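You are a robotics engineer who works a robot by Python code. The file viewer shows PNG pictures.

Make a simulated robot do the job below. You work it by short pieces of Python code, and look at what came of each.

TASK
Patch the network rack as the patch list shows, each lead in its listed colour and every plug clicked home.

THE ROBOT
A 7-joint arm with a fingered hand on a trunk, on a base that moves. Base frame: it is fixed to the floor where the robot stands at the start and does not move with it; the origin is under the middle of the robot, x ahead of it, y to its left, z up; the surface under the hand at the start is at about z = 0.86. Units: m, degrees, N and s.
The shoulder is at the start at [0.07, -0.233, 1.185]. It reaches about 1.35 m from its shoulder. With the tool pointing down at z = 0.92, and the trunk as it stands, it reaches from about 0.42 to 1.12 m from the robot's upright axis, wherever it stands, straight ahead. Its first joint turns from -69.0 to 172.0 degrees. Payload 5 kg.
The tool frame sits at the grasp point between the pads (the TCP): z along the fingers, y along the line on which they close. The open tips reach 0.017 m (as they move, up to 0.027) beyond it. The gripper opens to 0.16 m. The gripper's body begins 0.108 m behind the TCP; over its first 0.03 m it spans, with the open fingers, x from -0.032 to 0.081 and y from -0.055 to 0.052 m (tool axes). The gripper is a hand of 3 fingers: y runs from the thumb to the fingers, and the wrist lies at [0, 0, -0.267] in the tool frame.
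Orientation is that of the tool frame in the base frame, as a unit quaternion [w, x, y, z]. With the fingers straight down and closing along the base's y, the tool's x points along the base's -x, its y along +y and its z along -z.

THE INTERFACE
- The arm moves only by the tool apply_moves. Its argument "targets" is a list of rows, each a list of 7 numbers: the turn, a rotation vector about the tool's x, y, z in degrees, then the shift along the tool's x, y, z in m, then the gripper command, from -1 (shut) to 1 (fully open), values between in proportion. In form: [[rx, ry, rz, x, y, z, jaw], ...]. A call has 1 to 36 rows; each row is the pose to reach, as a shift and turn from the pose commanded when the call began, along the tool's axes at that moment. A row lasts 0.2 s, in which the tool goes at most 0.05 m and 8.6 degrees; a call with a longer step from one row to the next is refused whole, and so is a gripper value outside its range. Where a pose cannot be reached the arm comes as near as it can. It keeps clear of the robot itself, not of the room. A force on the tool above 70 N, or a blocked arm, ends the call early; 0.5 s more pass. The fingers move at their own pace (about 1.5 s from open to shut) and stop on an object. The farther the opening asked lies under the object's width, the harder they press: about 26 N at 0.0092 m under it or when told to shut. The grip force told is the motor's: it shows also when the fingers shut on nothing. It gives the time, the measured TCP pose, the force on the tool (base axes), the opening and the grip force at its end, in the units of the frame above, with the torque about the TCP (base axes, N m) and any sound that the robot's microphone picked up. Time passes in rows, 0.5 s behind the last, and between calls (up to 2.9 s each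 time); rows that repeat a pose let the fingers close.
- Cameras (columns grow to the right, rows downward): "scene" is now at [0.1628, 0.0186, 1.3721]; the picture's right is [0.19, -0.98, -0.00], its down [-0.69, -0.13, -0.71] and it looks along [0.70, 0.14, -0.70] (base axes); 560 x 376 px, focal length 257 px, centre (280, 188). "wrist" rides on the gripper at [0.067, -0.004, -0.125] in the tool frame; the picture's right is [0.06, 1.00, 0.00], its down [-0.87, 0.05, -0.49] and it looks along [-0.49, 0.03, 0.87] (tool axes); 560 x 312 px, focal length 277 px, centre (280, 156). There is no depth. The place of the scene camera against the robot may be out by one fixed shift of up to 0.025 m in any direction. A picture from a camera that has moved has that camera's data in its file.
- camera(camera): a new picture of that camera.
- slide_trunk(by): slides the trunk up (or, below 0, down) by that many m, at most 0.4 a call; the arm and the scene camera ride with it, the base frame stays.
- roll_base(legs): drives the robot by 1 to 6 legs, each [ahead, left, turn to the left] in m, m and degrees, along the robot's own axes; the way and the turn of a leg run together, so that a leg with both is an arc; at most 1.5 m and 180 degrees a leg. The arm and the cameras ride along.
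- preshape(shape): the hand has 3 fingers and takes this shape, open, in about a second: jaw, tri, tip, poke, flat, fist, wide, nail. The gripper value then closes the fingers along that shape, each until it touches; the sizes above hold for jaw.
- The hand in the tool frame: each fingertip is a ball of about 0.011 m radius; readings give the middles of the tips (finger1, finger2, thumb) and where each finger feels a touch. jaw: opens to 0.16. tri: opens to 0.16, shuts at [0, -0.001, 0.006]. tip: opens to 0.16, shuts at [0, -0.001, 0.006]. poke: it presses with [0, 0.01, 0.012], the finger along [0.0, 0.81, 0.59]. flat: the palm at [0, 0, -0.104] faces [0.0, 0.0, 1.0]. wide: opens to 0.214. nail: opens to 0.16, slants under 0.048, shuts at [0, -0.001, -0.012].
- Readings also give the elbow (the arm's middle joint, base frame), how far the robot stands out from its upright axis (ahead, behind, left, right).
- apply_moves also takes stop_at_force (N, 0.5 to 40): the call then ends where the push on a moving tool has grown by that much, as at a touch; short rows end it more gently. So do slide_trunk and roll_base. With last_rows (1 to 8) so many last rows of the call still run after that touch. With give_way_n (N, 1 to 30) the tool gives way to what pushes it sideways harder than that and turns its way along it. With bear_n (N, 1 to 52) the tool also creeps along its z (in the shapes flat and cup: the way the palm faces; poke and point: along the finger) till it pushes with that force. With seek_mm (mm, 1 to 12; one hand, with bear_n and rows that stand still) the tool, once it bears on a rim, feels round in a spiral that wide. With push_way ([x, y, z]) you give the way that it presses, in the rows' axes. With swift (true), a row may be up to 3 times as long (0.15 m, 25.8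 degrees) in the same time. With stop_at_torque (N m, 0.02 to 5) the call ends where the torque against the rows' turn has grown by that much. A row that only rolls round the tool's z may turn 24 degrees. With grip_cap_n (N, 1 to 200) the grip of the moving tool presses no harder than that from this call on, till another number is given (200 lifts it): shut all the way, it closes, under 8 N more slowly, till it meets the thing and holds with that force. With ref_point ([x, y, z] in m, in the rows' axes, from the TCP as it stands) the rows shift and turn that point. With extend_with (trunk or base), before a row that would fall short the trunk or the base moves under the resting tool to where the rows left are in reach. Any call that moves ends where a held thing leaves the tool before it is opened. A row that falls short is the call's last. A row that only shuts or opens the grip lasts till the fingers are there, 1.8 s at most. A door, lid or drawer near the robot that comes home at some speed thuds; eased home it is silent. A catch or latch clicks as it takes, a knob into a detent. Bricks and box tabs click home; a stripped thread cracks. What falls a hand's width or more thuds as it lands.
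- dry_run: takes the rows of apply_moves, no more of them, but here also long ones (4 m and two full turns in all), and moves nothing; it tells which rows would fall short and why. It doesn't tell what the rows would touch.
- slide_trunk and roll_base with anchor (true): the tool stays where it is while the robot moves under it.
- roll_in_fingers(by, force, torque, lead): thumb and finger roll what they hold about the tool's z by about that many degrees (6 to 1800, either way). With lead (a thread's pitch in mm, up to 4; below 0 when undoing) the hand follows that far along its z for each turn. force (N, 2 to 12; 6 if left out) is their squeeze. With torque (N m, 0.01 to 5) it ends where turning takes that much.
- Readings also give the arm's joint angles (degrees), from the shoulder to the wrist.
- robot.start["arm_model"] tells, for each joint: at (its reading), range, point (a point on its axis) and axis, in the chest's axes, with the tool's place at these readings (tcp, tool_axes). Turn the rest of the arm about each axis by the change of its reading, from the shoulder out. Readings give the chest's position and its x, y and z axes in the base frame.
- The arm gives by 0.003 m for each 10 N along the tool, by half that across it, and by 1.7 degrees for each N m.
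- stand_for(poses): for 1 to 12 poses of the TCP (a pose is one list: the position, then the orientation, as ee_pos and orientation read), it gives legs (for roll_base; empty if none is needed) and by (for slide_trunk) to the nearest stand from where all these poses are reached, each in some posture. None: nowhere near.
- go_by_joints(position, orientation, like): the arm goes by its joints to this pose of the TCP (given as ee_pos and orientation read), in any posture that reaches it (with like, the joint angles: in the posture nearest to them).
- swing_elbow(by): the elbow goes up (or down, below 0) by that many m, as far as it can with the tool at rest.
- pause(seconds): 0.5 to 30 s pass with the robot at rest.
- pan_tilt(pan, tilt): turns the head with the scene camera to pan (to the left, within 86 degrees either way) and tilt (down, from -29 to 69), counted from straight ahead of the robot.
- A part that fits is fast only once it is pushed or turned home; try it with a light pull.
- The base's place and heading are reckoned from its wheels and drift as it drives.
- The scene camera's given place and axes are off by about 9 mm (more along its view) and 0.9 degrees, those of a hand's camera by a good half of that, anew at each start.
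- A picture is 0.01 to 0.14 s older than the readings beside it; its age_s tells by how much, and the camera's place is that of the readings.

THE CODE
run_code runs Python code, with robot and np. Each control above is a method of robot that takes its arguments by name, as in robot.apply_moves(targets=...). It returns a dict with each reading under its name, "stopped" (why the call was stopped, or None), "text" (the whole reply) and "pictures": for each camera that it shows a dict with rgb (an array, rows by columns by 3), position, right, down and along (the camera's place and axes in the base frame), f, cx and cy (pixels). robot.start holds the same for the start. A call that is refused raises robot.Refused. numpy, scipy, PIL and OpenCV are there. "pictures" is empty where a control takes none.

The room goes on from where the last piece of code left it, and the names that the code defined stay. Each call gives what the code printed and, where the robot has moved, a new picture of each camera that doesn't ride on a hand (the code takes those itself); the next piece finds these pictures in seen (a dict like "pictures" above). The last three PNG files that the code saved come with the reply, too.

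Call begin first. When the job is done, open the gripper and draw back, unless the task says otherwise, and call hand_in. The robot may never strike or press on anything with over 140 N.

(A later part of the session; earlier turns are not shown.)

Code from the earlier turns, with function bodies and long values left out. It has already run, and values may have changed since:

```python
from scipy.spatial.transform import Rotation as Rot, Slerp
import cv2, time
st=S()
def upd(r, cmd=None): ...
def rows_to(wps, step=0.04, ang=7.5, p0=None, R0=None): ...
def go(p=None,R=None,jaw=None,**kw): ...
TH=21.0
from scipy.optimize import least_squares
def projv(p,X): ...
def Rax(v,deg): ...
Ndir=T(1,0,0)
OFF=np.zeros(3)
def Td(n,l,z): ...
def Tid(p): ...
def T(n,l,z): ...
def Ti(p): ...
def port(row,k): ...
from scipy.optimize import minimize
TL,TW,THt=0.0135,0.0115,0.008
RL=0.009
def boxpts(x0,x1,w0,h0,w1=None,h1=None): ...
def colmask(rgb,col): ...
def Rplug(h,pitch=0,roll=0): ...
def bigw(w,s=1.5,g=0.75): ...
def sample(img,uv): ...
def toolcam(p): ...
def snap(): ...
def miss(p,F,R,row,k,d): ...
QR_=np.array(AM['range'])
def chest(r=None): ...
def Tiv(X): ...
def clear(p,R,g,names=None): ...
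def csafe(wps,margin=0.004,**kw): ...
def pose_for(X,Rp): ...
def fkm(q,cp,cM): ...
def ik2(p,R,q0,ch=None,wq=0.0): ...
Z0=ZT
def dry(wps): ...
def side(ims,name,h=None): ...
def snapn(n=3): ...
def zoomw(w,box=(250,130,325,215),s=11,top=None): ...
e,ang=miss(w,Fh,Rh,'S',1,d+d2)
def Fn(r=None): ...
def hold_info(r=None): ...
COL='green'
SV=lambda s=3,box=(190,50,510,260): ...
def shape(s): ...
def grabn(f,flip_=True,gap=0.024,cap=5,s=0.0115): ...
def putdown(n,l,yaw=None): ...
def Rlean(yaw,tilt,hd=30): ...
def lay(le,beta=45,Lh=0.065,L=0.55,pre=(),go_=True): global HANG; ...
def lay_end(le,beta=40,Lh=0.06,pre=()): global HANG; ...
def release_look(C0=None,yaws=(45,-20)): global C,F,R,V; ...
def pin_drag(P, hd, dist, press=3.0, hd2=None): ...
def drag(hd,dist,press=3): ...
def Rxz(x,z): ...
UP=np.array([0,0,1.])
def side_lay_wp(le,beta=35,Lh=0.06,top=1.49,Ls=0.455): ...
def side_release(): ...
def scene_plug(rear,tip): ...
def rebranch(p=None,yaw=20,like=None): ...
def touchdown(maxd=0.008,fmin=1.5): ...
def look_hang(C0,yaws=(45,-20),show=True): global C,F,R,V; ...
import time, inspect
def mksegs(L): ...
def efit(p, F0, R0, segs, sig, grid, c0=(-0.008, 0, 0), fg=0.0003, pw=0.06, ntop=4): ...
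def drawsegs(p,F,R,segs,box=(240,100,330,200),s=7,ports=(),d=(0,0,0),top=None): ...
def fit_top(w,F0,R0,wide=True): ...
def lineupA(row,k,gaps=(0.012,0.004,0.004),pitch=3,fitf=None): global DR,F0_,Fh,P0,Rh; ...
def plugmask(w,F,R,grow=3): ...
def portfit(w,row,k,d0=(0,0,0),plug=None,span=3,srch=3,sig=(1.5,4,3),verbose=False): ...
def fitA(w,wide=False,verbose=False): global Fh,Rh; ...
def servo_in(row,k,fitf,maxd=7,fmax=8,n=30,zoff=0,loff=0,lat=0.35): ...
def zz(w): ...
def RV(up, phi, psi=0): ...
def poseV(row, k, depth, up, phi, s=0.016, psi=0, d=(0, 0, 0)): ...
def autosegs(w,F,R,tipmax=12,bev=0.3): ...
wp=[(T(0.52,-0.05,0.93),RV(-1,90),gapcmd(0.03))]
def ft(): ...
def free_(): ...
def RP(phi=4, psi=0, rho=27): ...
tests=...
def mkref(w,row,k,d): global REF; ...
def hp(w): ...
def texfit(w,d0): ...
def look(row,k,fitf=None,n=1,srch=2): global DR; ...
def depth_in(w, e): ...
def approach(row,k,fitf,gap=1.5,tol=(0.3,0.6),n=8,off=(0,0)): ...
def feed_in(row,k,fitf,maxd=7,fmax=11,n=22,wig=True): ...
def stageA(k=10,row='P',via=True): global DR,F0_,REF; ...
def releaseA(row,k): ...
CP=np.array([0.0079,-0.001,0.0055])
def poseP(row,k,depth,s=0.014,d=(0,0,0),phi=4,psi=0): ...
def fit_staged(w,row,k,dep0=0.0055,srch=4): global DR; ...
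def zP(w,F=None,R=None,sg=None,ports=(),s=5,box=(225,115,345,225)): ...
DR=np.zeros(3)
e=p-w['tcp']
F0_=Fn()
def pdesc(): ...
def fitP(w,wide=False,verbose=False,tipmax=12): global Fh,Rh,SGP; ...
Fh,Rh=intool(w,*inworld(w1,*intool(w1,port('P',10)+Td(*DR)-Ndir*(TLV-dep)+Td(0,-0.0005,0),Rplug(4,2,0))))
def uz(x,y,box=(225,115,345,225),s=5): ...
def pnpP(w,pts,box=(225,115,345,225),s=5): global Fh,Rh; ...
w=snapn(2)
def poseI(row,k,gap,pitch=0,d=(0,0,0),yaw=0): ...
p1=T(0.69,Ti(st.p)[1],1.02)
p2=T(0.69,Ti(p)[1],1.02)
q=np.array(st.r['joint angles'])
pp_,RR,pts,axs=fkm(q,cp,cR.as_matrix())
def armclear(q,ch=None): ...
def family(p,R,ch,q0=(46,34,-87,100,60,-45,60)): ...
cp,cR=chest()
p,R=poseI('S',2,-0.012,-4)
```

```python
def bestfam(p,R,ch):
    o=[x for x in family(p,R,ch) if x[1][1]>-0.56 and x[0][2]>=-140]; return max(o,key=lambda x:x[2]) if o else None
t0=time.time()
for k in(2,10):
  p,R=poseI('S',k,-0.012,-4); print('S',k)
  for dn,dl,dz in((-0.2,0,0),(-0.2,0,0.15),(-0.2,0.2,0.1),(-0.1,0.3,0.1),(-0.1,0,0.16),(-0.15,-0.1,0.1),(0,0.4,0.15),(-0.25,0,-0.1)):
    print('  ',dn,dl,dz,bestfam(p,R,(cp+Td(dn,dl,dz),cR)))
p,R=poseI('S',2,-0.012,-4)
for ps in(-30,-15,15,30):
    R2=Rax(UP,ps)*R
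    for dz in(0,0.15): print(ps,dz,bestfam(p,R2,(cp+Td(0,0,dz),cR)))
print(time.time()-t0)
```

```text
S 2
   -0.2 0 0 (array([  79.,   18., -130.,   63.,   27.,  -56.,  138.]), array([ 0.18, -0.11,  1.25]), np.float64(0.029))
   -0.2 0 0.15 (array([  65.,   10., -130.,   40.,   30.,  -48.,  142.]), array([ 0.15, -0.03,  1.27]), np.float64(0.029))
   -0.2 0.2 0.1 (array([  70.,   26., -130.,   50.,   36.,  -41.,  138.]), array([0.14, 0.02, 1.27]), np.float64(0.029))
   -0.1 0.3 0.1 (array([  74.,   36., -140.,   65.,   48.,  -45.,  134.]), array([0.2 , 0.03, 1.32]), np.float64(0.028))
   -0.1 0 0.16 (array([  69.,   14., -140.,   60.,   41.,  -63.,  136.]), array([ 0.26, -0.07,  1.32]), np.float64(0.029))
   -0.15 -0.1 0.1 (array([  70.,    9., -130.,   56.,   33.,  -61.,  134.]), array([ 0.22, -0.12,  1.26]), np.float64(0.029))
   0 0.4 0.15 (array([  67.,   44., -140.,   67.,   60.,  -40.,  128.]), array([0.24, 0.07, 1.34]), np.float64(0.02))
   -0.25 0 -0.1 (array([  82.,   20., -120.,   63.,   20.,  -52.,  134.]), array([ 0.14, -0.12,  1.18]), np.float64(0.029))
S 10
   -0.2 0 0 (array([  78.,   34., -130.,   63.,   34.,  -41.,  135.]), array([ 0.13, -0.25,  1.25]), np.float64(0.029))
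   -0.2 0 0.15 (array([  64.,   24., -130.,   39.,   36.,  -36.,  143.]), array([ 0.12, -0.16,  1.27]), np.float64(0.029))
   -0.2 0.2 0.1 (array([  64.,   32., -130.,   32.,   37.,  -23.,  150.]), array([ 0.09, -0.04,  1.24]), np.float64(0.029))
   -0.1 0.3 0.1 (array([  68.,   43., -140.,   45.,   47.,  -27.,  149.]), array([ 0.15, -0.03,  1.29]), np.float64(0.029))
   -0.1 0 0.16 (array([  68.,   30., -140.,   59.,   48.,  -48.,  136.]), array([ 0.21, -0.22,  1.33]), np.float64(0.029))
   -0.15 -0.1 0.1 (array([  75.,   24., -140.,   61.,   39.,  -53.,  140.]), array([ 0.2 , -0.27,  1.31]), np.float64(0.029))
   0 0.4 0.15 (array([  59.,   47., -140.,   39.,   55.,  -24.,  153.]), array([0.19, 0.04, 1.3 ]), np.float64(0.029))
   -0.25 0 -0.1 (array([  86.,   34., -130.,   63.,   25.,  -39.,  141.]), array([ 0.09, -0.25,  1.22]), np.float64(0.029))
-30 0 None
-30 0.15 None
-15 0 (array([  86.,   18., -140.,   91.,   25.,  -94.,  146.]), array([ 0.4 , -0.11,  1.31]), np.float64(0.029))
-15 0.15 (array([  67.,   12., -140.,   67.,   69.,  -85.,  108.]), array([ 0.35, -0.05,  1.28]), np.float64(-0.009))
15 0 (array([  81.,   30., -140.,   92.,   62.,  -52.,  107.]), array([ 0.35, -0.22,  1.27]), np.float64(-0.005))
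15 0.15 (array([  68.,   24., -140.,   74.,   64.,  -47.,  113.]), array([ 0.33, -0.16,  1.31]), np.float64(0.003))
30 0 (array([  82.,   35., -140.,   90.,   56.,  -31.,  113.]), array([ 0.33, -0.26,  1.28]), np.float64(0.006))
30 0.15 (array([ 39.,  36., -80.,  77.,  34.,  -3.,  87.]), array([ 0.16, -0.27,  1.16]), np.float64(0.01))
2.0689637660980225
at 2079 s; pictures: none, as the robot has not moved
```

```python
for dn,dl,dz in((-0.13,0,0.05),(-0.17,-0.03,0.0)):
    print(dn,dl,dz); ch=(cp+Td(dn,dl,dz),cR)
    for nm,p,R_,s in tests[:2]+tests[6:]:
        q,e,pts=ik2(p,R_,np.array(s,float),ch); print('   ',nm,'%.3f'%e,q.round(),Ti(np.array(pts[3])).round(2))
    for k in(2,12): print([ (o[0].tolist(),o[2]) for o in family(*poseI('S',k,-0.012,-4),ch)[-4:]])
```

```text
-0.13 0 0.05
    B12 0.079 [ 67.  28. -88.   8.   0.  95.  68.] [ 0.2  -0.19  1.23]
    A10 0.003 [  91.    9. -147.   19.  -61.   52.   26.] [ 0.28 -0.03  1.41]
    t1 0.000 [  91.   18. -117.   90.  -64.    1.   73.] [ 0.27 -0.1   1.42]
    t2 0.000 [  87.   57. -112.   74.  -66.    5.   19.] [ 0.06 -0.42  1.4 ]
    t3 0.133 [  78.   28. -147.    9.  -30.   46.   27.] [ 0.21 -0.21  1.29]
[([64.0, 24.0, -110.0, 68.0, 47.0, -50.0, 105.0], np.float64(-0.007)), ([69.0, 23.0, -120.0, 68.0, 45.0, -55.0, 114.0], np.float64(0.003)), ([74.0, 20.0, -130.0, 69.0, 41.0, -60.0, 125.0], np.float64(0.018)), ([80.0, 17.0, -140.0, 70.0, 34.0, -65.0, 140.0], np.float64(0.029))]
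[([64.0, 43.0, -110.0, 67.0, 41.0, -32.0, 116.0], np.float64(0.009)), ([69.0, 42.0, -120.0, 67.0, 43.0, -36.0, 122.0], np.float64(0.015)), ([74.0, 40.0, -130.0, 67.0, 43.0, -40.0, 129.0], np.float64(0.021)), ([78.0, 37.0, -140.0, 67.0, 44.0, -44.0, 136.0], np.float64(0.029))]
-0.17 -0.03 0.0
    B12 0.084 [ 71.  27. -88.   8.   0.  92.  71.] [ 0.18 -0.21  1.21]
    A10 0.025 [  94.    8. -147.   18.  -60.   52.   28.] [ 0.24 -0.04  1.38]
    t1 0.000 [  95.   14. -118.   85.  -64.    7.   73.] [ 0.24 -0.09  1.41]
    t2 0.000 [  93.   53. -116.   72.  -68.    9.   21.] [ 0.06 -0.42  1.38]
    t3 0.142 [  81.   27. -147.    9.  -32.   46.   27.] [ 0.19 -0.22  1.27]
[([68.0, 22.0, -110.0, 66.0, 40.0, -52.0, 110.0], np.float64(-0.002)), ([74.0, 20.0, -120.0, 67.0, 36.0, -56.0, 121.0], np.float64(0.012)), ([79.0, 18.0, -130.0, 68.0, 30.0, -61.0, 134.0], np.float64(0.029)), ([85.0, 14.0, -140.0, 69.0, 19.0, -64.0, 153.0], np.float64(0.029))]
[([68.0, 41.0, -110.0, 67.0, 36.0, -34.0, 118.0], np.float64(0.011)), ([73.0, 40.0, -120.0, 67.0, 37.0, -37.0, 125.0], np.float64(0.017)), ([78.0, 38.0, -130.0, 67.0, 37.0, -41.0, 132.0], np.float64(0.025)), ([83.0, 35.0, -140.0, 67.0, 37.0, -45.0, 140.0], np.float64(0.029))]
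at 2079 s; pictures: none, as the robot has not moved
```

```python
def reanch(d):
    # take a measured shift of the rack (n,l) into the frame
    global OFF
    OFF=OFF+Td(d[0],d[1],0)
def roll_n(dn,anchor_=True):
    r=upd(robot.roll_base(legs=[[float(dn),0,0]],anchor=anchor_)); print('base',Ti([*r['robot x, y, heading'][:2],0]).round(3),round(r['robot x, y, heading'][2]-TH,2),r['stopped'],Ti(st.pm).round(3)); return r
def elbow_up(by=0.3):
    r=upd(robot.swing_elbow(by=by),(st.p,st.R)); print('elbow',Ti(r['elbow']).round(2),r['joint angles'],'arm clear %.3f'%armclear(r['joint angles']))
elbow_up(0.15); roll_n(-0.17); elbow_up(0.3); hold_info(); w=snapn(2); fitP(w,False,True); print(portfit(w,'P',3,(0,0,0),(Fh,Rh),srch=8,sig=(4,6,3),verbose=True)[0])
side([zP(w,Fh,Rh,SGP),bigw(w,1.6)],'a.png')
```

```text
elbow [ 0.29 -0.24  1.16] [65.1, 33.8, -110.2, 105.0, 84.6, -59.1, 59.4] arm clear 0.033
base [-0.386  0.265  0.   ] 0.53 stopped in leg 1: the robot was blocked (the scanner: something stands in the base's way); the commanded pose is now the measured one [0.689 0.135 1.016]
elbow [ 0.23 -0.12  1.43] [98.6, 18.2, -147.0, 89.9, 16.3, -73.5, 158.3] arm clear 0.121
gap 0.0001 F 10.6 [ 12.   -1.7 -12.7] [[11.0, 6.0, 7.0], None, [1.0, -5.0, 5.0]]
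pinch fit 9.0 [21.  -1.8 -0.3] [ 5.  -0.5  0.4]
ports [-2.45 -2.59  1.1 ] [ 1.34 45.71]
[-0.0025 -0.0026  0.0011]
at 2090 s; pictures: scene, a.png
```

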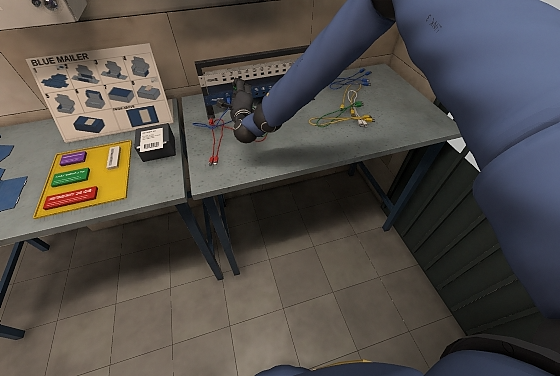

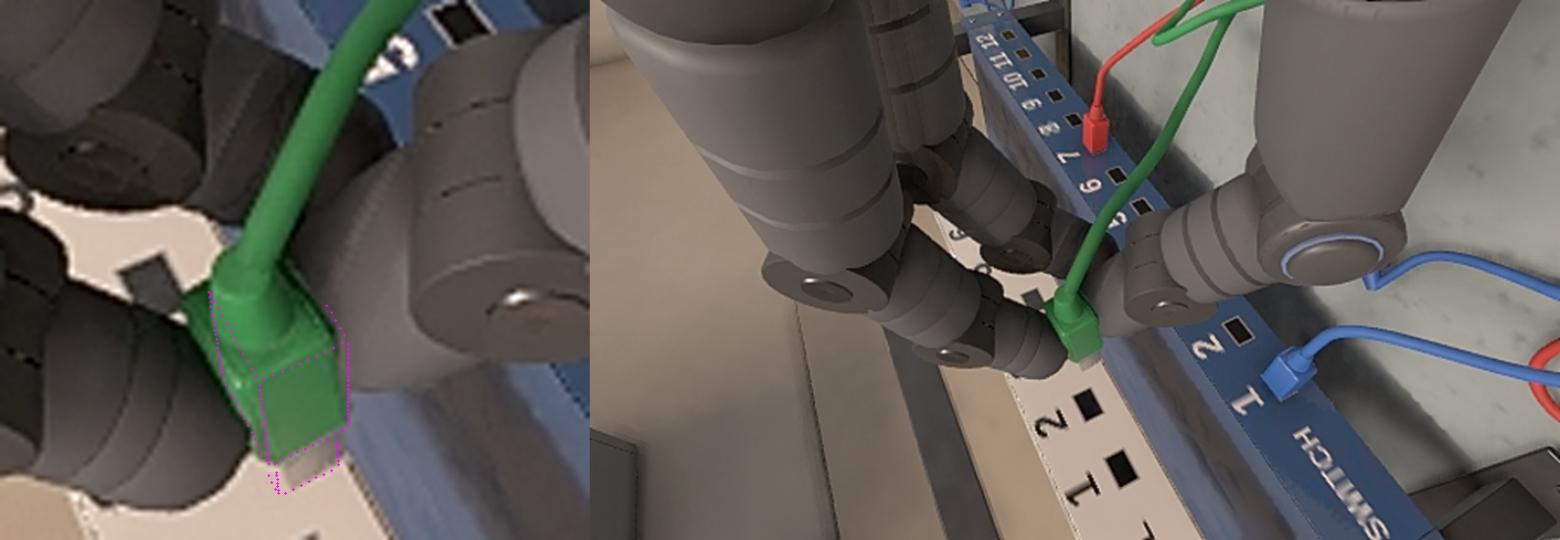

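```python
def f1mask(w,r=0.0098):
    # what finger1's end hides
    q=toolcam(w); b=w['tips'][0]; m=np.zeros((312,560),'u1')
    for t in np.linspace(0,1,8):
        c=b+t*np.array([0,0.020,-0.015]); uv=projv(q,c); cv2.circle(m,(int(uv[0]*16),int(uv[1]*16)),int(16*q['f']*(r+0.001*t)/((c-q['position'])@q['along'])),1,-1,8,4)
    return m>0
def cfit(w,F0,R0,sig,tipmax=12,c0=(-0.013,0,0),its=7,n=260,seed=0,mask=None,pw=0.012,prior=None):
    # colour inside the boot, none just outside it, and the edges; all in the tool frame
    q=toolcam(w); rng=np.random.default_rng(seed); c0=np.array(c0); sig=np.array(sig,float)
    cm=cv2.GaussianBlur(plugcol(w).astype('f4'),(0,0),0.6)[...,None]; fm=cv2.GaussianBlur((f1mask(w) if mask is None else mask).astype('f4'),(0,0),0.8)[...,None]
    img=cv2.GaussianBlur(np.sqrt(w['rgb'].astype('f4')+2),(0,0),0.7); segs=autosegs(w,F0,R0,tipmax)
    P=np.concatenate([s[0] for s in segs]); Tn=np.concatenate([np.tile((s[0][-1]-s[0][0])/np.linalg.norm(s[0][-1]-s[0][0]),(len(s[0]),1)) for s in segs])
    ids=np.concatenate([[i]*len(s[0]) for i,s in enumerate(segs)]); A=(ids[None]==np.arange(len(segs))[:,None]).astype(float); W=np.array([s[1] for s in segs])
    # sign of the colour step expected across each edge point
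    uv=projv(q,F0+R0.apply(P)); t=projv(q,F0+R0.apply(P+0.001*Tn))-uv; nr=np.c_[-t[:,1],t[:,0]]; nr/=np.linalg.norm(nr,axis=1)[:,None]
    hull=cv2.convexHull(projv(q,F0+R0.apply(boxpts(-0.0228,0,0.0134,0.0111))).astype('f4')); ins=lambda U:np.array([cv2.pointPolygonTest(hull,(float(a),float(b)),False)>=0 for a,b in U])
    ta,tb=ins(uv+1.8*nr)*2.-1,ins(uv-1.8*nr)*2.-1
    def pose(v):
        R=R0*Rot.from_euler('ZYX',[v[3],-v[4],v[5]],degrees=True); return F0+R0.apply(c0+v[:3]/1000)-R.apply(c0),R
    def cost(v):
        F,R=pose(v); M_=R.as_matrix(); X=F+P@M_.T; uv=projv(q,X); t=projv(q,X+0.001*Tn@M_.T)-uv; nr=np.c_[-t[:,1],t[:,0]]; nr/=np.linalg.norm(nr,axis=1)[:,None]
        vis=1-sample(fm,uv)[:,0]; a,b=uv+1.3*nr,uv-1.3*nr
        reg=((2*sample(cm,a)[:,0]-1)*ta*(1-sample(fm,a)[:,0])+(2*sample(cm,b)[:,0]-1)*tb*(1-sample(fm,b)[:,0])).sum()/(2*len(P))
        d=sample(img,uv+0.8*nr)-sample(img,uv-0.8*nr); nv=A@vis; m=np.linalg.norm(A@(d*vis[:,None]),axis=1)/(nv+1)
        return -reg-0.35*(W*np.sqrt(m+0.05)*np.minimum(1,nv/4)).sum()/W.sum()+pw*((v/sig)**2).sum()+(prior(F,R) if prior else 0)
    mu=np.zeros(6); C=np.diag(sig**2)
    for it in range(its):
        V=rng.multivariate_normal(mu,C,n); V[0]=mu; c=np.array([cost(v) for v in V]); E=V[np.argsort(c)[:n//9]]; mu=E.mean(0); C=np.cov(E.T)*1.15+np.diag((sig*0.03)**2)
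    s=minimize(cost,mu,method='Nelder-Mead',options=dict(initial_simplex=mu+np.vstack([np.zeros(6),np.diag(np.minimum(sig*0.3,[.4,.4,.4,1.5,1.5,1.5]))]),xatol=0.04,fatol=1e-3,maxfev=300))
    return (*pose(s.x),-s.fun,s.x)
def plugcol(w): return colmask(w['rgb'],COL)
def fitP(w,wide=False,verbose=False,tipmax=12):
    global Fh,Rh,SGP
    Fh,Rh,sc,v=cfit(w,Fh,Rh,(2,1.5,1,6,5,7) if wide else (0.6,0.6,0.5,2.5,2,2.5),tipmax,its=6 if wide else 2,n=220 if wide else 90); SGP=autosegs(w,Fh,Rh,tipmax)
    if verbose: print('pinch fit %.2f'%sc,*pdesc())
    return sc
t0=time.time(); fitP(w,True,True); fitP(w,True,True); print(time.time()-t0); a=zP(w,Fh,Rh,SGP); F_,R_=Fh,Rh
pnpP(w,[((-22.5,6.4,5.25),(240,378)),((-22.5,6.4,-5.25),(333,338)),((-22.5,-6.4,5.25),(183,303)),((-0.3,6.4,5.25),(272,462)),((-0.3,6.4,-5.25),(345,427)),((12,5.75,4.25),(287,490)),((12,5.75,-4.25),(343,462))]); b=zP(w,Fh,Rh,autosegs(w,Fh,Rh)); Fh,Rh=F_,R_
w_=dict(w); w_['rgb']=np.where(f1mask(w)[...,None],w['rgb']//2+np.array([60,0,0],'u1'),w['rgb']); side([a,b,zP(w_)],'a.png')
```

```text
pinch fit 1.04 [20.9 -1.9 -1.1] [ 7.4 -3.5  3.5]
pinch fit 1.02 [21.2 -1.9 -1.1] [ 7.5 -3.4  4.8]
1.2978625297546387
pnp 0.80 [23.6 -4.1 -0.4] [ 6.2 -5.1 -2.7]
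at 2090 s; pictures: a.png
```

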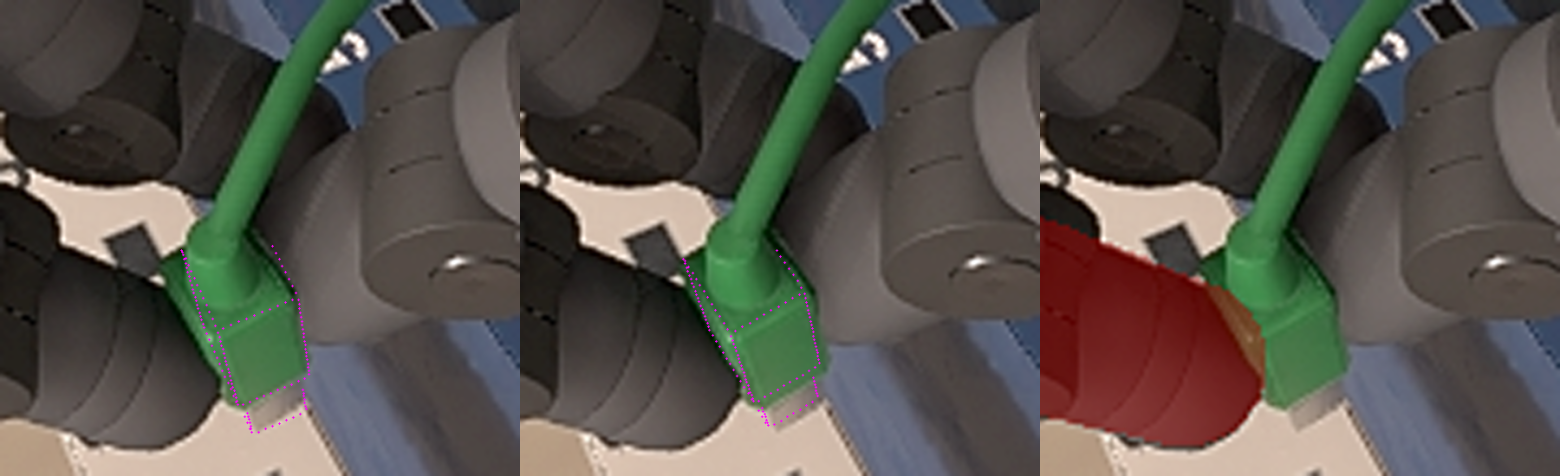

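```python
def hidden(w,X,rs=(0.0103,0.0103,0.0118)):
    c=toolcam(w)['position']; d=X-c; L=np.linalg.norm(d,axis=1); d=d/L[:,None]; h=np.zeros(len(X),bool)
    for b,r in zip(w['tips'],rs):
        t=np.minimum(d@(b-c),L); h|=np.linalg.norm(c+d*t[:,None]-b,axis=1)<r
    return h
def vissegs(w,F,R,tipmax=12):
    out=[]
    for P,wt in autosegs(w,F,R,tipmax):
        P2=P[~hidden(w,F+R.apply(P))]
        if len(P2)>=3: out.append((P2,wt*min(1,len(P2)/7)/min(1,len(P)/7)))
    return out
NOM=np.zeros((312,560),bool)
def cfit(w,F0,R0,sig,tipmax=12,c0=(-0.013,0,0),its=7,n=260,seed=0,pw=0.012,prior=None,rw=1.0):
    q=toolcam(w); rng=np.random.default_rng(seed); c0=np.array(c0); sig=np.array(sig,float)
    cm=cv2.GaussianBlur(plugcol(w).astype('f4'),(0,0),0.6)[...,None]
    img=cv2.GaussianBlur(np.sqrt(w['rgb'].astype('f4')+2),(0,0),0.7); segs=vissegs(w,F0,R0,tipmax)
    P=np.concatenate([s[0] for s in segs]); Tn=np.concatenate([np.tile((s[0][-1]-s[0][0])/np.linalg.norm(s[0][-1]-s[0][0]),(len(s[0]),1)) for s in segs])
    ids=np.concatenate([[i]*len(s[0]) for i,s in enumerate(segs)]); A=(ids[None]==np.arange(len(segs))[:,None]).astype(float); W=np.array([s[1] for s in segs]); nv=A.sum(1)
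    uv=projv(q,F0+R0.apply(P)); t=projv(q,F0+R0.apply(P+0.001*Tn))-uv; nr=np.c_[-t[:,1],t[:,0]]; nr/=np.linalg.norm(nr,axis=1)[:,None]
    hull=cv2.convexHull(projv(q,F0+R0.apply(boxpts(-0.0228,0,0.0134,0.0111))).astype('f4')); ins=lambda U:np.array([cv2.pointPolygonTest(hull,(float(a),float(b)),False)>=0 for a,b in U])
    ta,tb=ins(uv+1.8*nr)*2.-1,ins(uv-1.8*nr)*2.-1; wr=np.where((ta>0)&(tb>0),0.2,1.0)
    def pose(v):
        R=R0*Rot.from_euler('ZYX',[v[3],-v[4],v[5]],degrees=True); return F0+R0.apply(c0+v[:3]/1000)-R.apply(c0),R
    def cost(v):
        F,R=pose(v); M_=R.as_matrix(); X=F+P@M_.T; uv=projv(q,X); t=projv(q,X+0.001*Tn@M_.T)-uv; nr=np.c_[-t[:,1],t[:,0]]; nr/=np.linalg.norm(nr,axis=1)[:,None]
        reg=(((2*sample(cm,uv+1.2*nr)[:,0]-1)*ta+(2*sample(cm,uv-1.2*nr)[:,0]-1)*tb)*wr).sum()/(2*wr.sum())
        d=sample(img,uv+0.8*nr)-sample(img,uv-0.8*nr); m=np.linalg.norm(A@d,axis=1)/(nv+1)
        return -reg*rw-0.4*(W*np.sqrt(m+0.05)).sum()/W.sum()+pw*((v/sig)**2).sum()+(prior(F,R) if prior else 0)
    mu=np.zeros(6); C=np.diag(sig**2)
    for it in range(its):
        V=rng.multivariate_normal(mu,C,n); V[0]=mu; c=np.array([cost(v) for v in V]); E=V[np.argsort(c)[:n//9]]; mu=E.mean(0); C=np.cov(E.T)*1.15+np.diag((sig*0.03)**2)
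    s=minimize(cost,mu,method='Nelder-Mead',options=dict(initial_simplex=mu+np.vstack([np.zeros(6),np.diag(np.minimum(sig*0.3,[.4,.4,.4,1.5,1.5,1.5]))]),xatol=0.04,fatol=1e-3,maxfev=300))
    return (*pose(s.x),-s.fun,s.x)
def nomP(s=0.014,yaw=0,pitch=0,roll=0):
    R0=RP(0,0,30).inv()*Rplug(yaw,pitch,roll); return CP+R0.apply([s,0,0]),R0
ims=[]
for s_,pt in((0.013,-8),(0.017,-8),(0.015,-14)):
    Fh,Rh=nomP(s_,5,pt)
    for sg_ in((3,2,1.5,7,6,8),(2,1.5,1,4,4,5)): Fh,Rh,sc,v=cfit(w,Fh,Rh,sg_,pw=0.006)
    print('%.2f'%sc,*pdesc()); ims.append(zP(w,Fh,Rh,vissegs(w,Fh,Rh),s=7,box=(245,150,318,225)))
side(ims,'a.png')
```

```text
1.32 [9.4 1.4 2.1] [ 4.9 -5.2 -6.7]
1.16 [6.5 2.2 2. ] [ 0.3 -8.9 -0.5]
1.13 [7.9 1.8 1.6] [ 0.3 -9.4 -0.2]
at 2090 s; pictures: a.png
```

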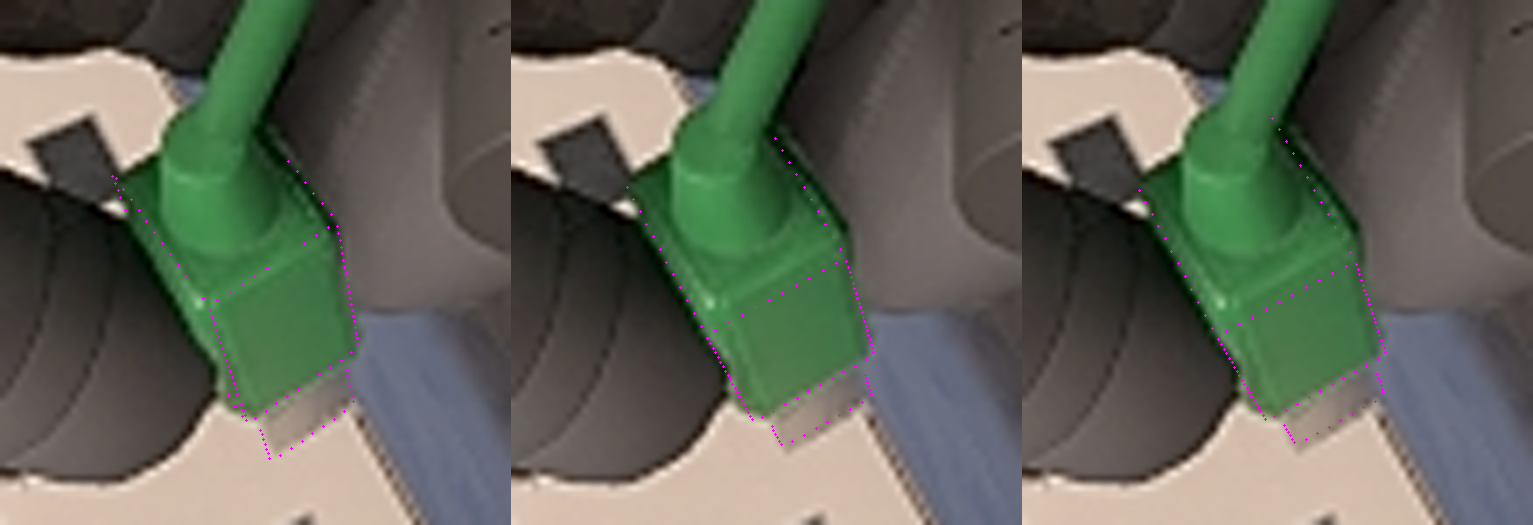

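```python
def pinch_prior(w):
    b1,bt=w['tips'][0],w['tips'][2]
    def pr(F,R):
        a=R.inv().apply(np.array([b1,bt])-F)*1000; return 0.02*(((a[0,2]-5.55-8.6)/0.8)**2+((-a[1,2]-5.55-9.6)/0.8)**2+((a[0,1]+a[1,1])/2/2.0)**2)
    return pr
def fitP(w,wide=False,verbose=False,tipmax=12):
    global Fh,Rh,SGP
    pr=pinch_prior(w)
    if wide:
        o=[cfit(w,*s0,(2.5,1.5,1,6,5,6),tipmax,its=5,n=180,pw=0.006,prior=pr,seed=i,rw=0.7) for i,s0 in enumerate([(Fh,Rh),nomP(0.014,4,-5,-3),nomP(0.014,0,0,0)])]
        o=[cfit(w,*x[:2],(1.5,1,0.7,3,3,3),tipmax,its=3,n=120,pw=0.004,prior=pr,rw=0.7) for x in o]; Fh,Rh,sc,v=max(o,key=lambda x:x[2])
    else: Fh,Rh,sc,v=cfit(w,Fh,Rh,(0.7,0.6,0.5,2.5,2,2.5),tipmax,its=2,n=90,pw=0.006,prior=pr,rw=0.7)
    SGP=vissegs(w,Fh,Rh,tipmax)
    if verbose: print('pinch fit %.2f'%sc,*pdesc())
    return sc
def zQ(w,s=7,ports=(),box=(245,150,318,235)): return zP(w,Fh,Rh,SGP,ports,s,box)
def down_watch(p,R,minc=0.012):
    for a,b,j in rows_to([(p,R,st.jaw)],0.015,3):
        r=go(a,b,step=0.02,stop_at_force=4,hold=0); c=armclear(r['joint angles'])
        if r['stopped']: raise RuntimeError(r['stopped'])
        if c<minc+0.012:
            elbow_up(0.1)
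            if armclear(st.r['joint angles'])<minc: raise RuntimeError('forearm low')
    go(hold=2); print('arm clear %.3f'%armclear(st.r['joint angles']),st.r['joint angles'])
reanch([-0.0035,-0.0015])
Fh,Rh=nomP(0.012,5,-5,-6); w=snapn(2); fitP(w,True,True); a=zQ(w)
for pt in(0,-2,-4):
    p,R=poseI('S',2,-0.012,pt); print(pt,clear(p,R,0.004,['table']),clear(p,R,0.014,['table']),Tid(R.apply([0,0,1])).round(3))
p,R=poseI('S',2,0.03,-4); down_watch(p+Td(-0.01,0,0.015),R); hold_info(); w=snapn(2); fitP(w,False,True); side([a,zQ(w)],'a.png'); side([bigw(w,2)],'b.png')
```

```text
pinch fit 0.93 [14.5 -0.  -0.1] [ 5.8 -4.6  7.9]
0 (-0.007614035760873036, 'table') (-0.012211775924332854, 'table') [ 0.992 -0.089  0.094]
-2 (-0.00500893300517212, 'table') (-0.009624877875851631, 'table') [ 0.994 -0.089  0.059]
-4 (-0.0023331152268665084, 'table') (-0.006961640986972592, 'table') [ 0.996 -0.089  0.024]
arm clear 0.031 [88.7, 16.5, -147.3, 79.2, 37.4, -72.5, 133.6]
gap 0.0001 F 10.7 [ 11.4  -1.7 -12.4] [[12.0, 6.0, 7.0], None, [1.0, -6.0, 5.0]]
pinch fit 0.52 [14.6  0.6 -0.3] [ 6.9 -3.7  7.8]
at 2097 s; pictures: scene, a.png, b.png
```

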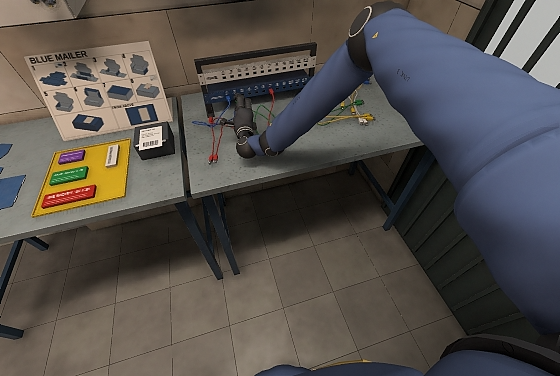

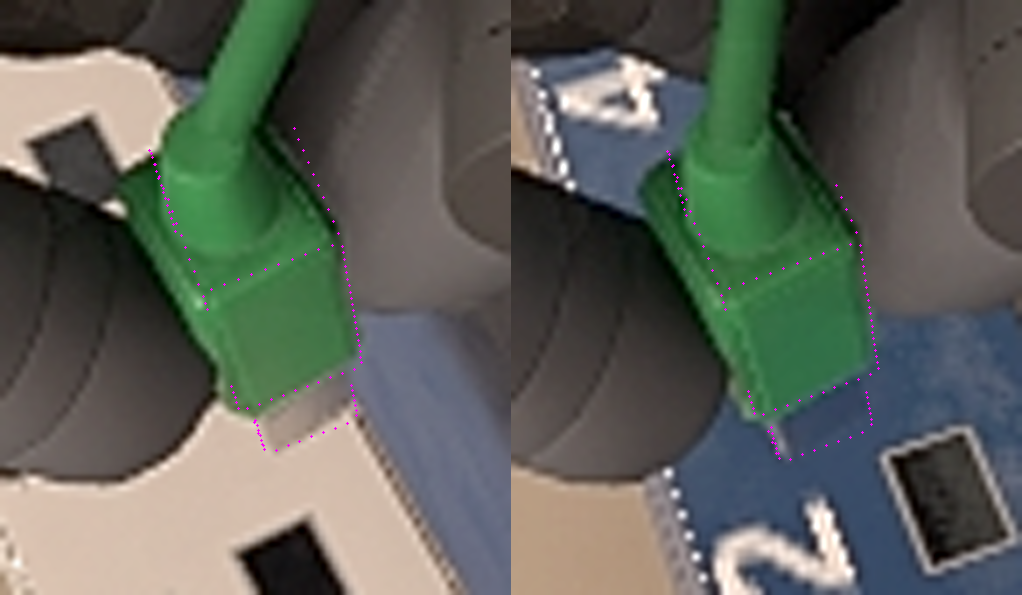

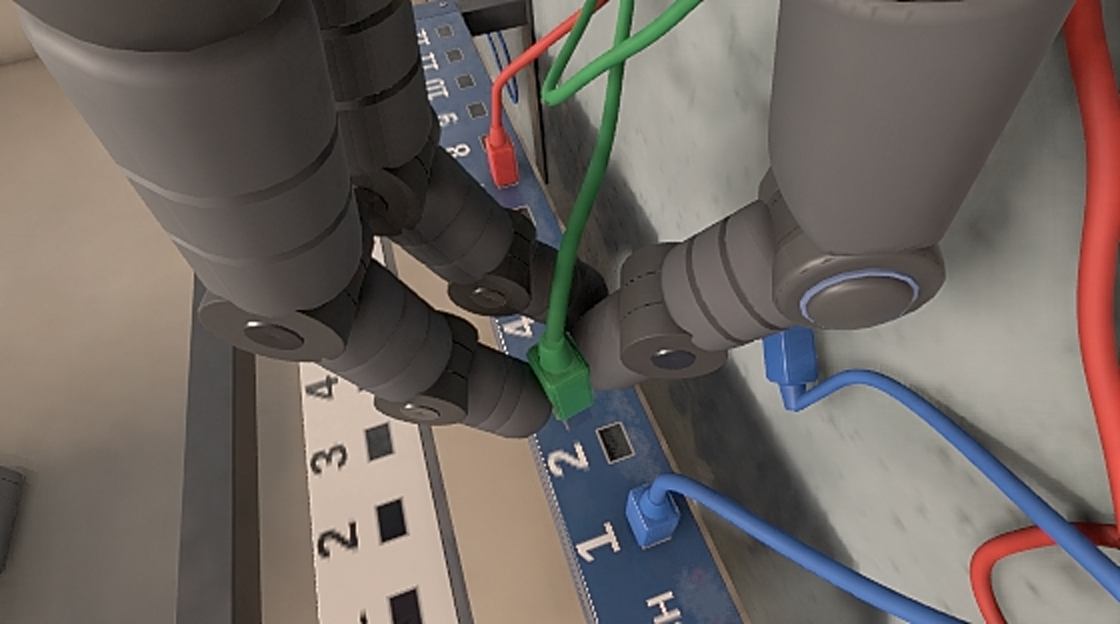

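```python
def approachP(row,k,gaps=(7,3.0),tol=(0.3,0.5),n=9,refit=True):
    # keep the tip on the ray from the camera to the socket
    log=[]; gi=0
    for i in range(n):
        w,e,ang=look(row,k,fitP if refit and i in(0,2) else None); s=w['los']; m=e-s*(e[0]/s[0]); log.append('%.1f(%.1f,%.1f)'%(e[0],m[1],m[2]))
        if gi==len(gaps)-1 and abs(e[0]-gaps[gi])<1.2 and abs(m[1])<tol[0] and abs(m[2])<tol[1]: break
        if abs(e[0]-gaps[gi])<2 and gi<len(gaps)-1: gi+=1
        mv=s*((e[0]-gaps[gi])/s[0])*0.9+m*(0.9 if i==0 else 0.6); r=go(st.p+Td(*mv)/1000,step=0.005,hold=3,stop_at_force=3)
        if r['stopped'] or np.linalg.norm(Fn()-F0_)>2: log.append('touch %s'%(Fn()-F0_).round(1)); break
    print('approach',' '.join(log),ang.round(1)); return w,e
def enterP(row,k,n=12):
    log=[]; w,e,ang=look(row,k)
    for i in range(n):
        s=w['los']; m=e-s*(e[0]/s[0]); r=go(st.p+Td(*(s*1.2/s[0]+m*0.5))/1000,hold=2); f=Fn()-F0_; w,e,ang=look(row,k); m=e-s*(e[0]/s[0])
        log.append('%.1f(%.1f,%.1f)F%s'%(-e[0],m[1],m[2],np.round(f,1).tolist()))
        if np.linalg.norm(f)>1.3: break
    print('enter',' '.join(log)); return w,e,f
F0_=Fn(); p,R=poseI('S',2,0.02,-4); go(p+Td(0,0.004,0.002),R,step=0.005,hold=3,stop_at_force=3); print((Fn()-F0_).round(1),armclear(st.r['joint angles']))
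DR=np.array([0.001,-0.001,0.001]); REF=None; look('S',2,None,srch=4); print(DR); F0_=Fn()
w,e=approachP('S',2); a=zQ(snapn(2),ports=[('S',2)]); w,e,f=enterP('S',2); side([a,zQ(snapn(2),ports=[('S',2)])],'a.png')
```

```text
[-0.3 -0.3  0. ] 0.019180734677918865
[ 0.0013 -0.0003  0.0009]
weak port fit [0.17 1.29]
weak port fit [0.58 4.7 ]
weak port fit [0.51 3.65]
weak port fit [0.56 3.41]
weak port fit [0.38 2.63]
weak port fit [0.71 4.14]
approach 21.3(3.7,0.5) 10.5(0.9,0.7) 7.9(-1.0,-1.1) 1.8(-0.5,1.0) 3.4(0.2,1.0) 3.5(0.1,1.1) 2.6(-1.0,-0.8) 2.4(-0.7,0.5) 3.8(0.2,0.6) [ 4.  -1.3  1.3]
weak port fit [0.52 3.82]
weak port fit [0.44 3.62]
enter -2.3(0.2,0.3)F[0.3, 0.1, 0.2] -2.3(0.4,-0.7)F[0.4, -0.1, -0.4] 0.0(0.3,-0.3)F[0.3, 0.3, 0.0] 0.7(0.3,0.1)F[-0.7, 0.3, 0.1] 1.6(-0.1,-0.1)F[-2.5, 0.4, -0.1]
at 2112 s; pictures: scene, a.png
```

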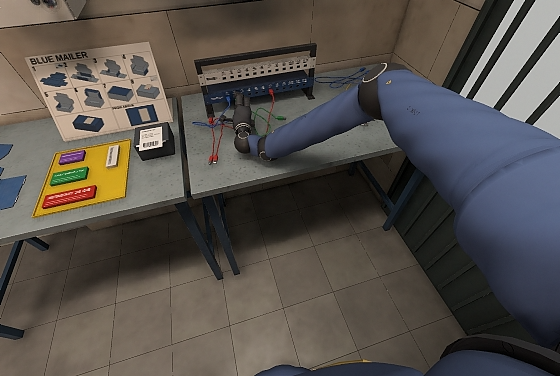

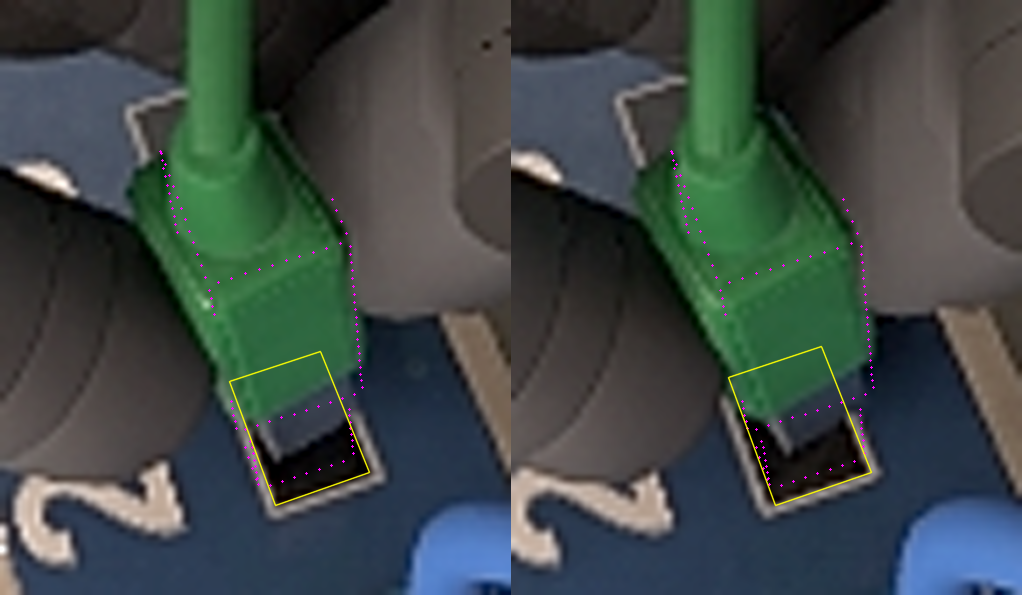

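```python
w=snapn(2); WL=[w]; go(st.p-Ndir*0.012,hold=3); print(RL)
bx=(245,150,318,235)
PTS=[((-22.55,6.45,5.3),(214,305)),((-22.55,6.45,-5.3),(347,240)),((-22.55,-6.45,5.3),(126,192)),((-22.55,-6.45,-5.3),(272,118)),((-0.3,6.45,5.3),(254,418)),((-0.3,6.45,-5.3),(361,365)),((12,5.75,4.25),(279,452)),((12,5.75,-4.25),(355,420)),((-22.8-RL*1000,0,0),(213,135))]
pnpP(w,PTS,bx,7); q=toolcam(w); print((projv(q,Fh+Rh.apply(np.array([a for a,b in PTS])/1000))-np.array([uz(*b,bx,7) for a,b in PTS])).round(1).tolist())
print((Rh.inv().apply(w['tips'][[0,2]]-Fh)*1000).round(1)); SGP=autosegs(w,Fh,Rh); print(miss(w,Fh,Rh,'S',2,DR))
side([zQ(w,10,[('S',2)]),zoomw(w,bx,10,160)],'a.png')
```

```text
0.009
pnp 1.08 [20.6 -1.4 -0.7] [ 6.4 -5.1 -1.1]
[[-0.0, -0.4], [1.0, 0.0], [-1.6, 2.2], [1.9, 0.7], [0.3, -0.6], [-0.3, 0.6], [0.4, -1.5], [-0.7, 0.6], [-1.0, -1.7]]
[[-20.    3.2  14.2]
 [-20.7   2.8 -15. ]]
(array([-0.0069,  0.0057,  0.002 ]), array([-0.5242, -5.3273, -8.7948]))
at 2113 s; pictures: scene, a.png
```

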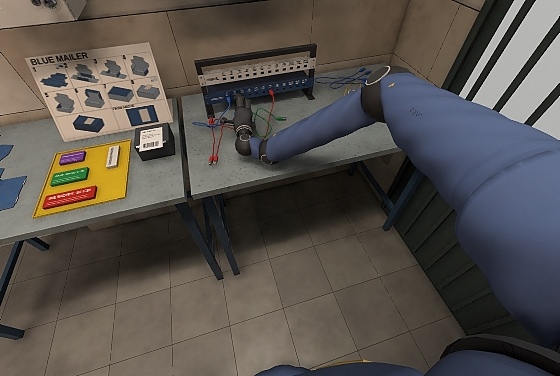

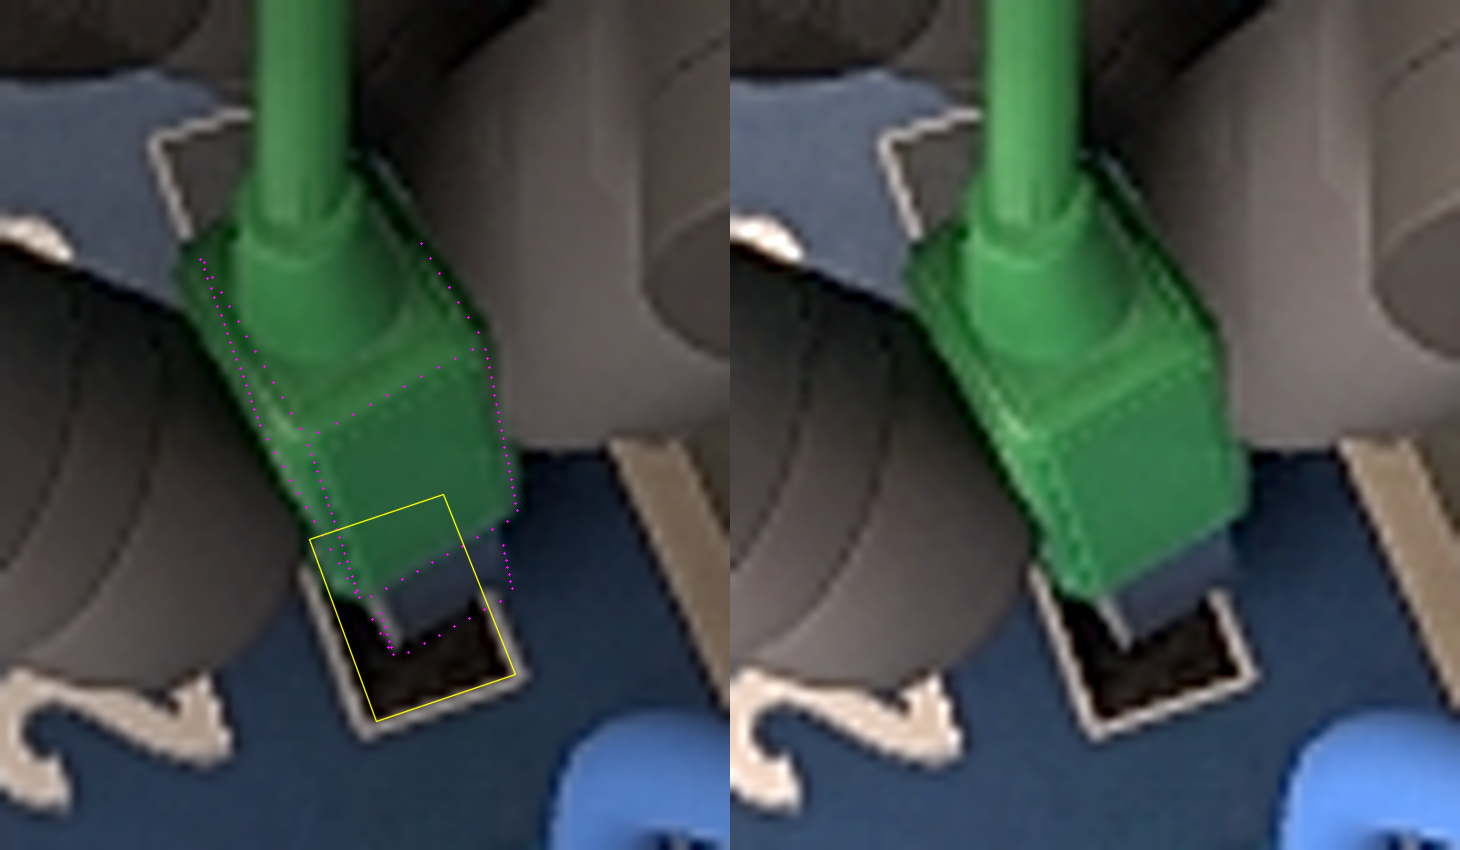

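```python
def autosegs(w,F,R,tipmax=12,bev=0.25):
    c=R.inv().apply(toolcam(w)['position']-F)*1000; out=[]
    def hit(P,lo,hi):
        d=c-P; t0=(lo-P)/d; t1=(hi-P)/d; a=np.minimum(t0,t1).max(); b=np.maximum(t0,t1).min(); return b>max(a,0)+1e-4
    def relief(P):
        xs=np.linspace(-23.5,-42,12); t=(xs-P[0])/(c[0]-P[0]); Q=P+t[:,None]*(c-P); return (np.hypot(Q[:,1],Q[:,2])<np.interp(-xs,[23,32,33,42],[4.4,3.4,2.8,2.8])).any()
    blo,bhi=np.array([-22.8,-6.7,-5.55]),np.array([0,6.7,5.55])
    for nm,lo,hi,bv in(('b',blo,bhi,bev),('t',np.array([0,-5.75,-4.25]),np.array([tipmax,5.75,4.25]),0.2)):
        B=[lo,hi]
        for ax in range(3):
            a,b=[i for i in range(3) if i!=ax]
            for sa in(0,1):
                for sb in(0,1):
                    va=(c[a]-B[sa][a])*(2*sa-1)>0; vb=(c[b]-B[sb][b])*(2*sb-1)>0
                    if not(va or vb): continue
                    if nm=='t' and a==0 and (sa==0 or tipmax<11.9): continue
                    L=hi[ax]-lo[ax]
                    if L<3: continue
                    n=int(L/1.1); P=np.zeros((n,3)); P[:,ax]=np.linspace(lo[ax]+1,hi[ax]-1,n); P[:,a]=B[sa][a]-bv*(2*sa-1); P[:,b]=B[sb][b]-bv*(2*sb-1)
                    P=P[[not((nm=='t' and hit(p,blo-0.4,bhi+0.4)) or relief(p)) for p in P]]
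                    if len(P)>=3: out.append((P/1000,(0.5 if va and vb else 1)*min(1,len(P)/6)))
    return out
def pinch_prior(w,s0,roll0=-3,pitch0=-4):
    b1,bt=w['tips'][0],w['tips'][2]; Rn=RP(0,0,30).inv()*Rplug(0)
    def pr(F,R):
        a=R.inv().apply(np.array([b1,bt])-F)*1000; s=-(a[0,0]+a[1,0])/2; y,p,r=(Rn.inv()*R).as_euler('ZYX',degrees=True)
        return 0.012*(((a[0,2]+a[1,2]+1.0)/2/1.2)**2+((a[0,1]+a[1,1])/2/2.0)**2+((s-s0)/0.8)**2+((r-roll0)/3)**2+((-p-pitch0)/5)**2)
    return pr
ims=[]; SP=13.7
for rw in(0,0.25,0.7):
    Fh,Rh=nomP(SP/1000,4,-4,-3); pr=pinch_prior(w,SP)
    for sg_ in((1,1.5,1.2,5,5,4),(0.7,1,0.7,3,3,3)): Fh,Rh,sc,v=cfit(w,Fh,Rh,sg_,pw=0.003,prior=pr,rw=rw,its=5,n=200)
    print(rw,'%.2f'%sc,*pdesc(),(Rh.inv().apply(w['tips'][[0,2]]-Fh)*1000).round(1).tolist()); SGP=vissegs(w,Fh,Rh); ims.append(zoomw(w,bx,7,160)*0+drawsegs(w,Fh,Rh,SGP,bx,7,top=160))
side(ims,'a.png')
```

```text
0 0.44 [13.9  0.6  0.8] [ 1.4 -3.7 -2.8] [[-13.2, -1.0, 13.6], [-14.5, -0.7, -15.6]]
0.25 0.56 [13.7  0.4  1. ] [ 4.7 -4.4 -3.3] [[-13.0, -0.2, 13.3], [-14.1, 0.5, -15.9]]
0.7 0.93 [13.6  2.7  2.5] [12.7  0.6 -1.8] [[-12.1, -0.4, 12.8], [-15.8, -0.0, -16.2]]
at 2113 s; pictures: a.png
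```

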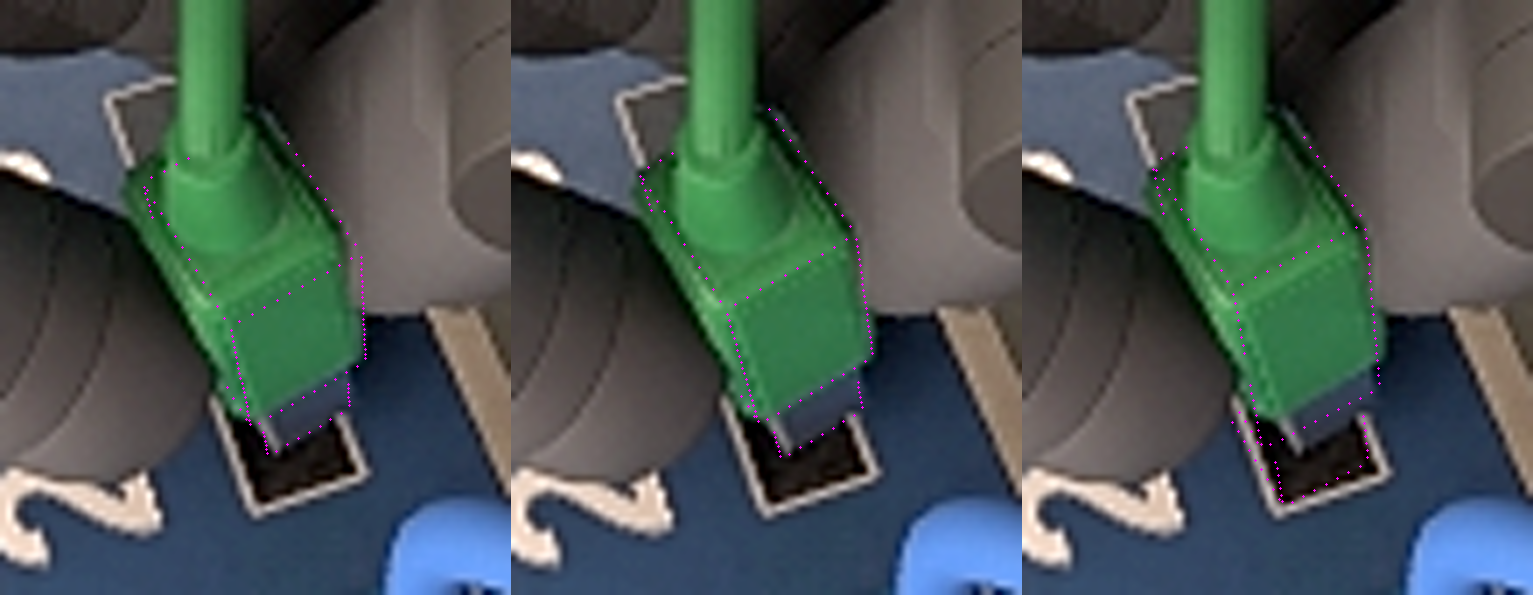

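```python
def plugcol(w):
    f=w['rgb'].astype('f4')+8; ch=f/f.sum(2,keepdims=True); uv=projv(toolcam(w),Fh+Rh.apply([[x,0.0067,z] for x in(-0.018,-0.012,-0.007) for z in(-0.002,0,0.002)]+[[-0.026,0.002,0]]*3))
    c=np.median(sample(ch,uv),0); d=np.linalg.norm(ch-c,axis=2); s=max(np.linalg.norm(c-1/3),0.03); return np.clip(1.5-d/(0.5*s),0,1)
def fitP(w,wide=False,verbose=False,tipmax=12):
    global Fh,Rh,SGP,FREF
    pr=pinch_prior(w,SP); rw=0.0 if COL=='white' else 0.25
    if wide:
        o=[cfit(w,*s0,(1,1.5,1.2,5,5,4),tipmax,its=5,n=180,pw=0.003,prior=pr,seed=i,rw=rw) for i,s0 in enumerate([(Fh,Rh),nomP(SP/1000,3,-4,-3)])]
        o=[cfit(w,*x[:2],(0.7,1,0.7,3,3,3),tipmax,its=3,n=140,pw=0.003,prior=pr,rw=rw) for x in o]; Fh,Rh,sc,v=max(o,key=lambda x:x[2]); FREF=(Fh,Rh)
    else: Fh,Rh,sc,v=cfit(w,*FREF,(0.5,0.6,0.5,2.5,2,2),tipmax,its=3,n=100,pw=0.008,prior=pr,rw=rw)
    SGP=vissegs(w,Fh,Rh,tipmax)
    if verbose: print('pinch fit %.2f'%sc,*pdesc())
    return sc
def look(row,k,fitf=None,n=1,srch=2):
    global DR
    w=snapn(n) if n>1 else snap()
    if fitf: fitf(w)
    d,q_=portfit(w,row,k,DR,(Fh,Rh),srch=srch); has=REF is not None and REF[2]==(row,k); w['src']='p'
    if q_[0]>0.45 and q_[1]>(14 if has else 7): DR=d; mkref(w,row,k,d)
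    else:
        d2,c=texfit(w,DR) if has else (None,0)
        if c>0.5: DR=d2; w['src']='t'
        elif q_[0]>0.35 and q_[1]>2.5: DR=d; w['src']='q'
        else: print('weak fit',np.round(q_,2),round(c,2)); w['src']='-'
    e,ang=miss(w,Fh,Rh,row,k,DR); e=e*1000; los=Tid(port(row,k)-w['position']); w['los']=los/np.linalg.norm(los); return w,e,ang
Fh,Rh=nomP(SP/1000,4,-4,-3); w=snapn(2); fitP(w,True,True); a=zQ(w)
p,R=poseI('S',2,0.022,-4); print(clear(p,R,0.004,['table'])); go(p+Td(0,0.005,0.002),R,step=0.005,ang=2,hold=3,stop_at_force=3); print((Fn()-F0_).round(1),armclear(st.r['joint angles']))
REF=None; w,e,ang=look('S',2,None,srch=4); print(DR,w['src']); F0_=Fn()
w,e=approachP('S',2,refit=False); w=snapn(2); b=zQ(w,ports=[('S',2)]); w,e,f=enterP('S',2); side([a,b,zQ(snapn(2),ports=[('S',2)])],'a.png')
```

```text
pinch fit 0.66 [14.2  0.5  0.9] [ 6.  -3.8 -3.1]
(0.002416540542125714, 'table')
[ 0.3 -0.2 -0.1] -0.0057267154633336426
[ 0.0028 -0.0011  0.0019] p
approach 24.0(3.2,3.6) 9.7(2.0,1.4) 7.4(0.9,0.5) 3.5(0.1,-0.6) 3.4(0.5,0.4) 2.8(-0.2,0.3) [-0.1 -4.  -0. ]
enter -1.8(0.2,0.2)F[0.2, 0.0, -0.1] -0.1(-0.2,-0.3)F[-0.4, 0.2, -0.5] 1.5(-0.7,0.6)F[-0.2, 0.7, 0.2] 2.1(-0.1,-0.3)F[-0.1, 1.0, 0.8]
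at 2124 s; pictures: scene, a.png
```

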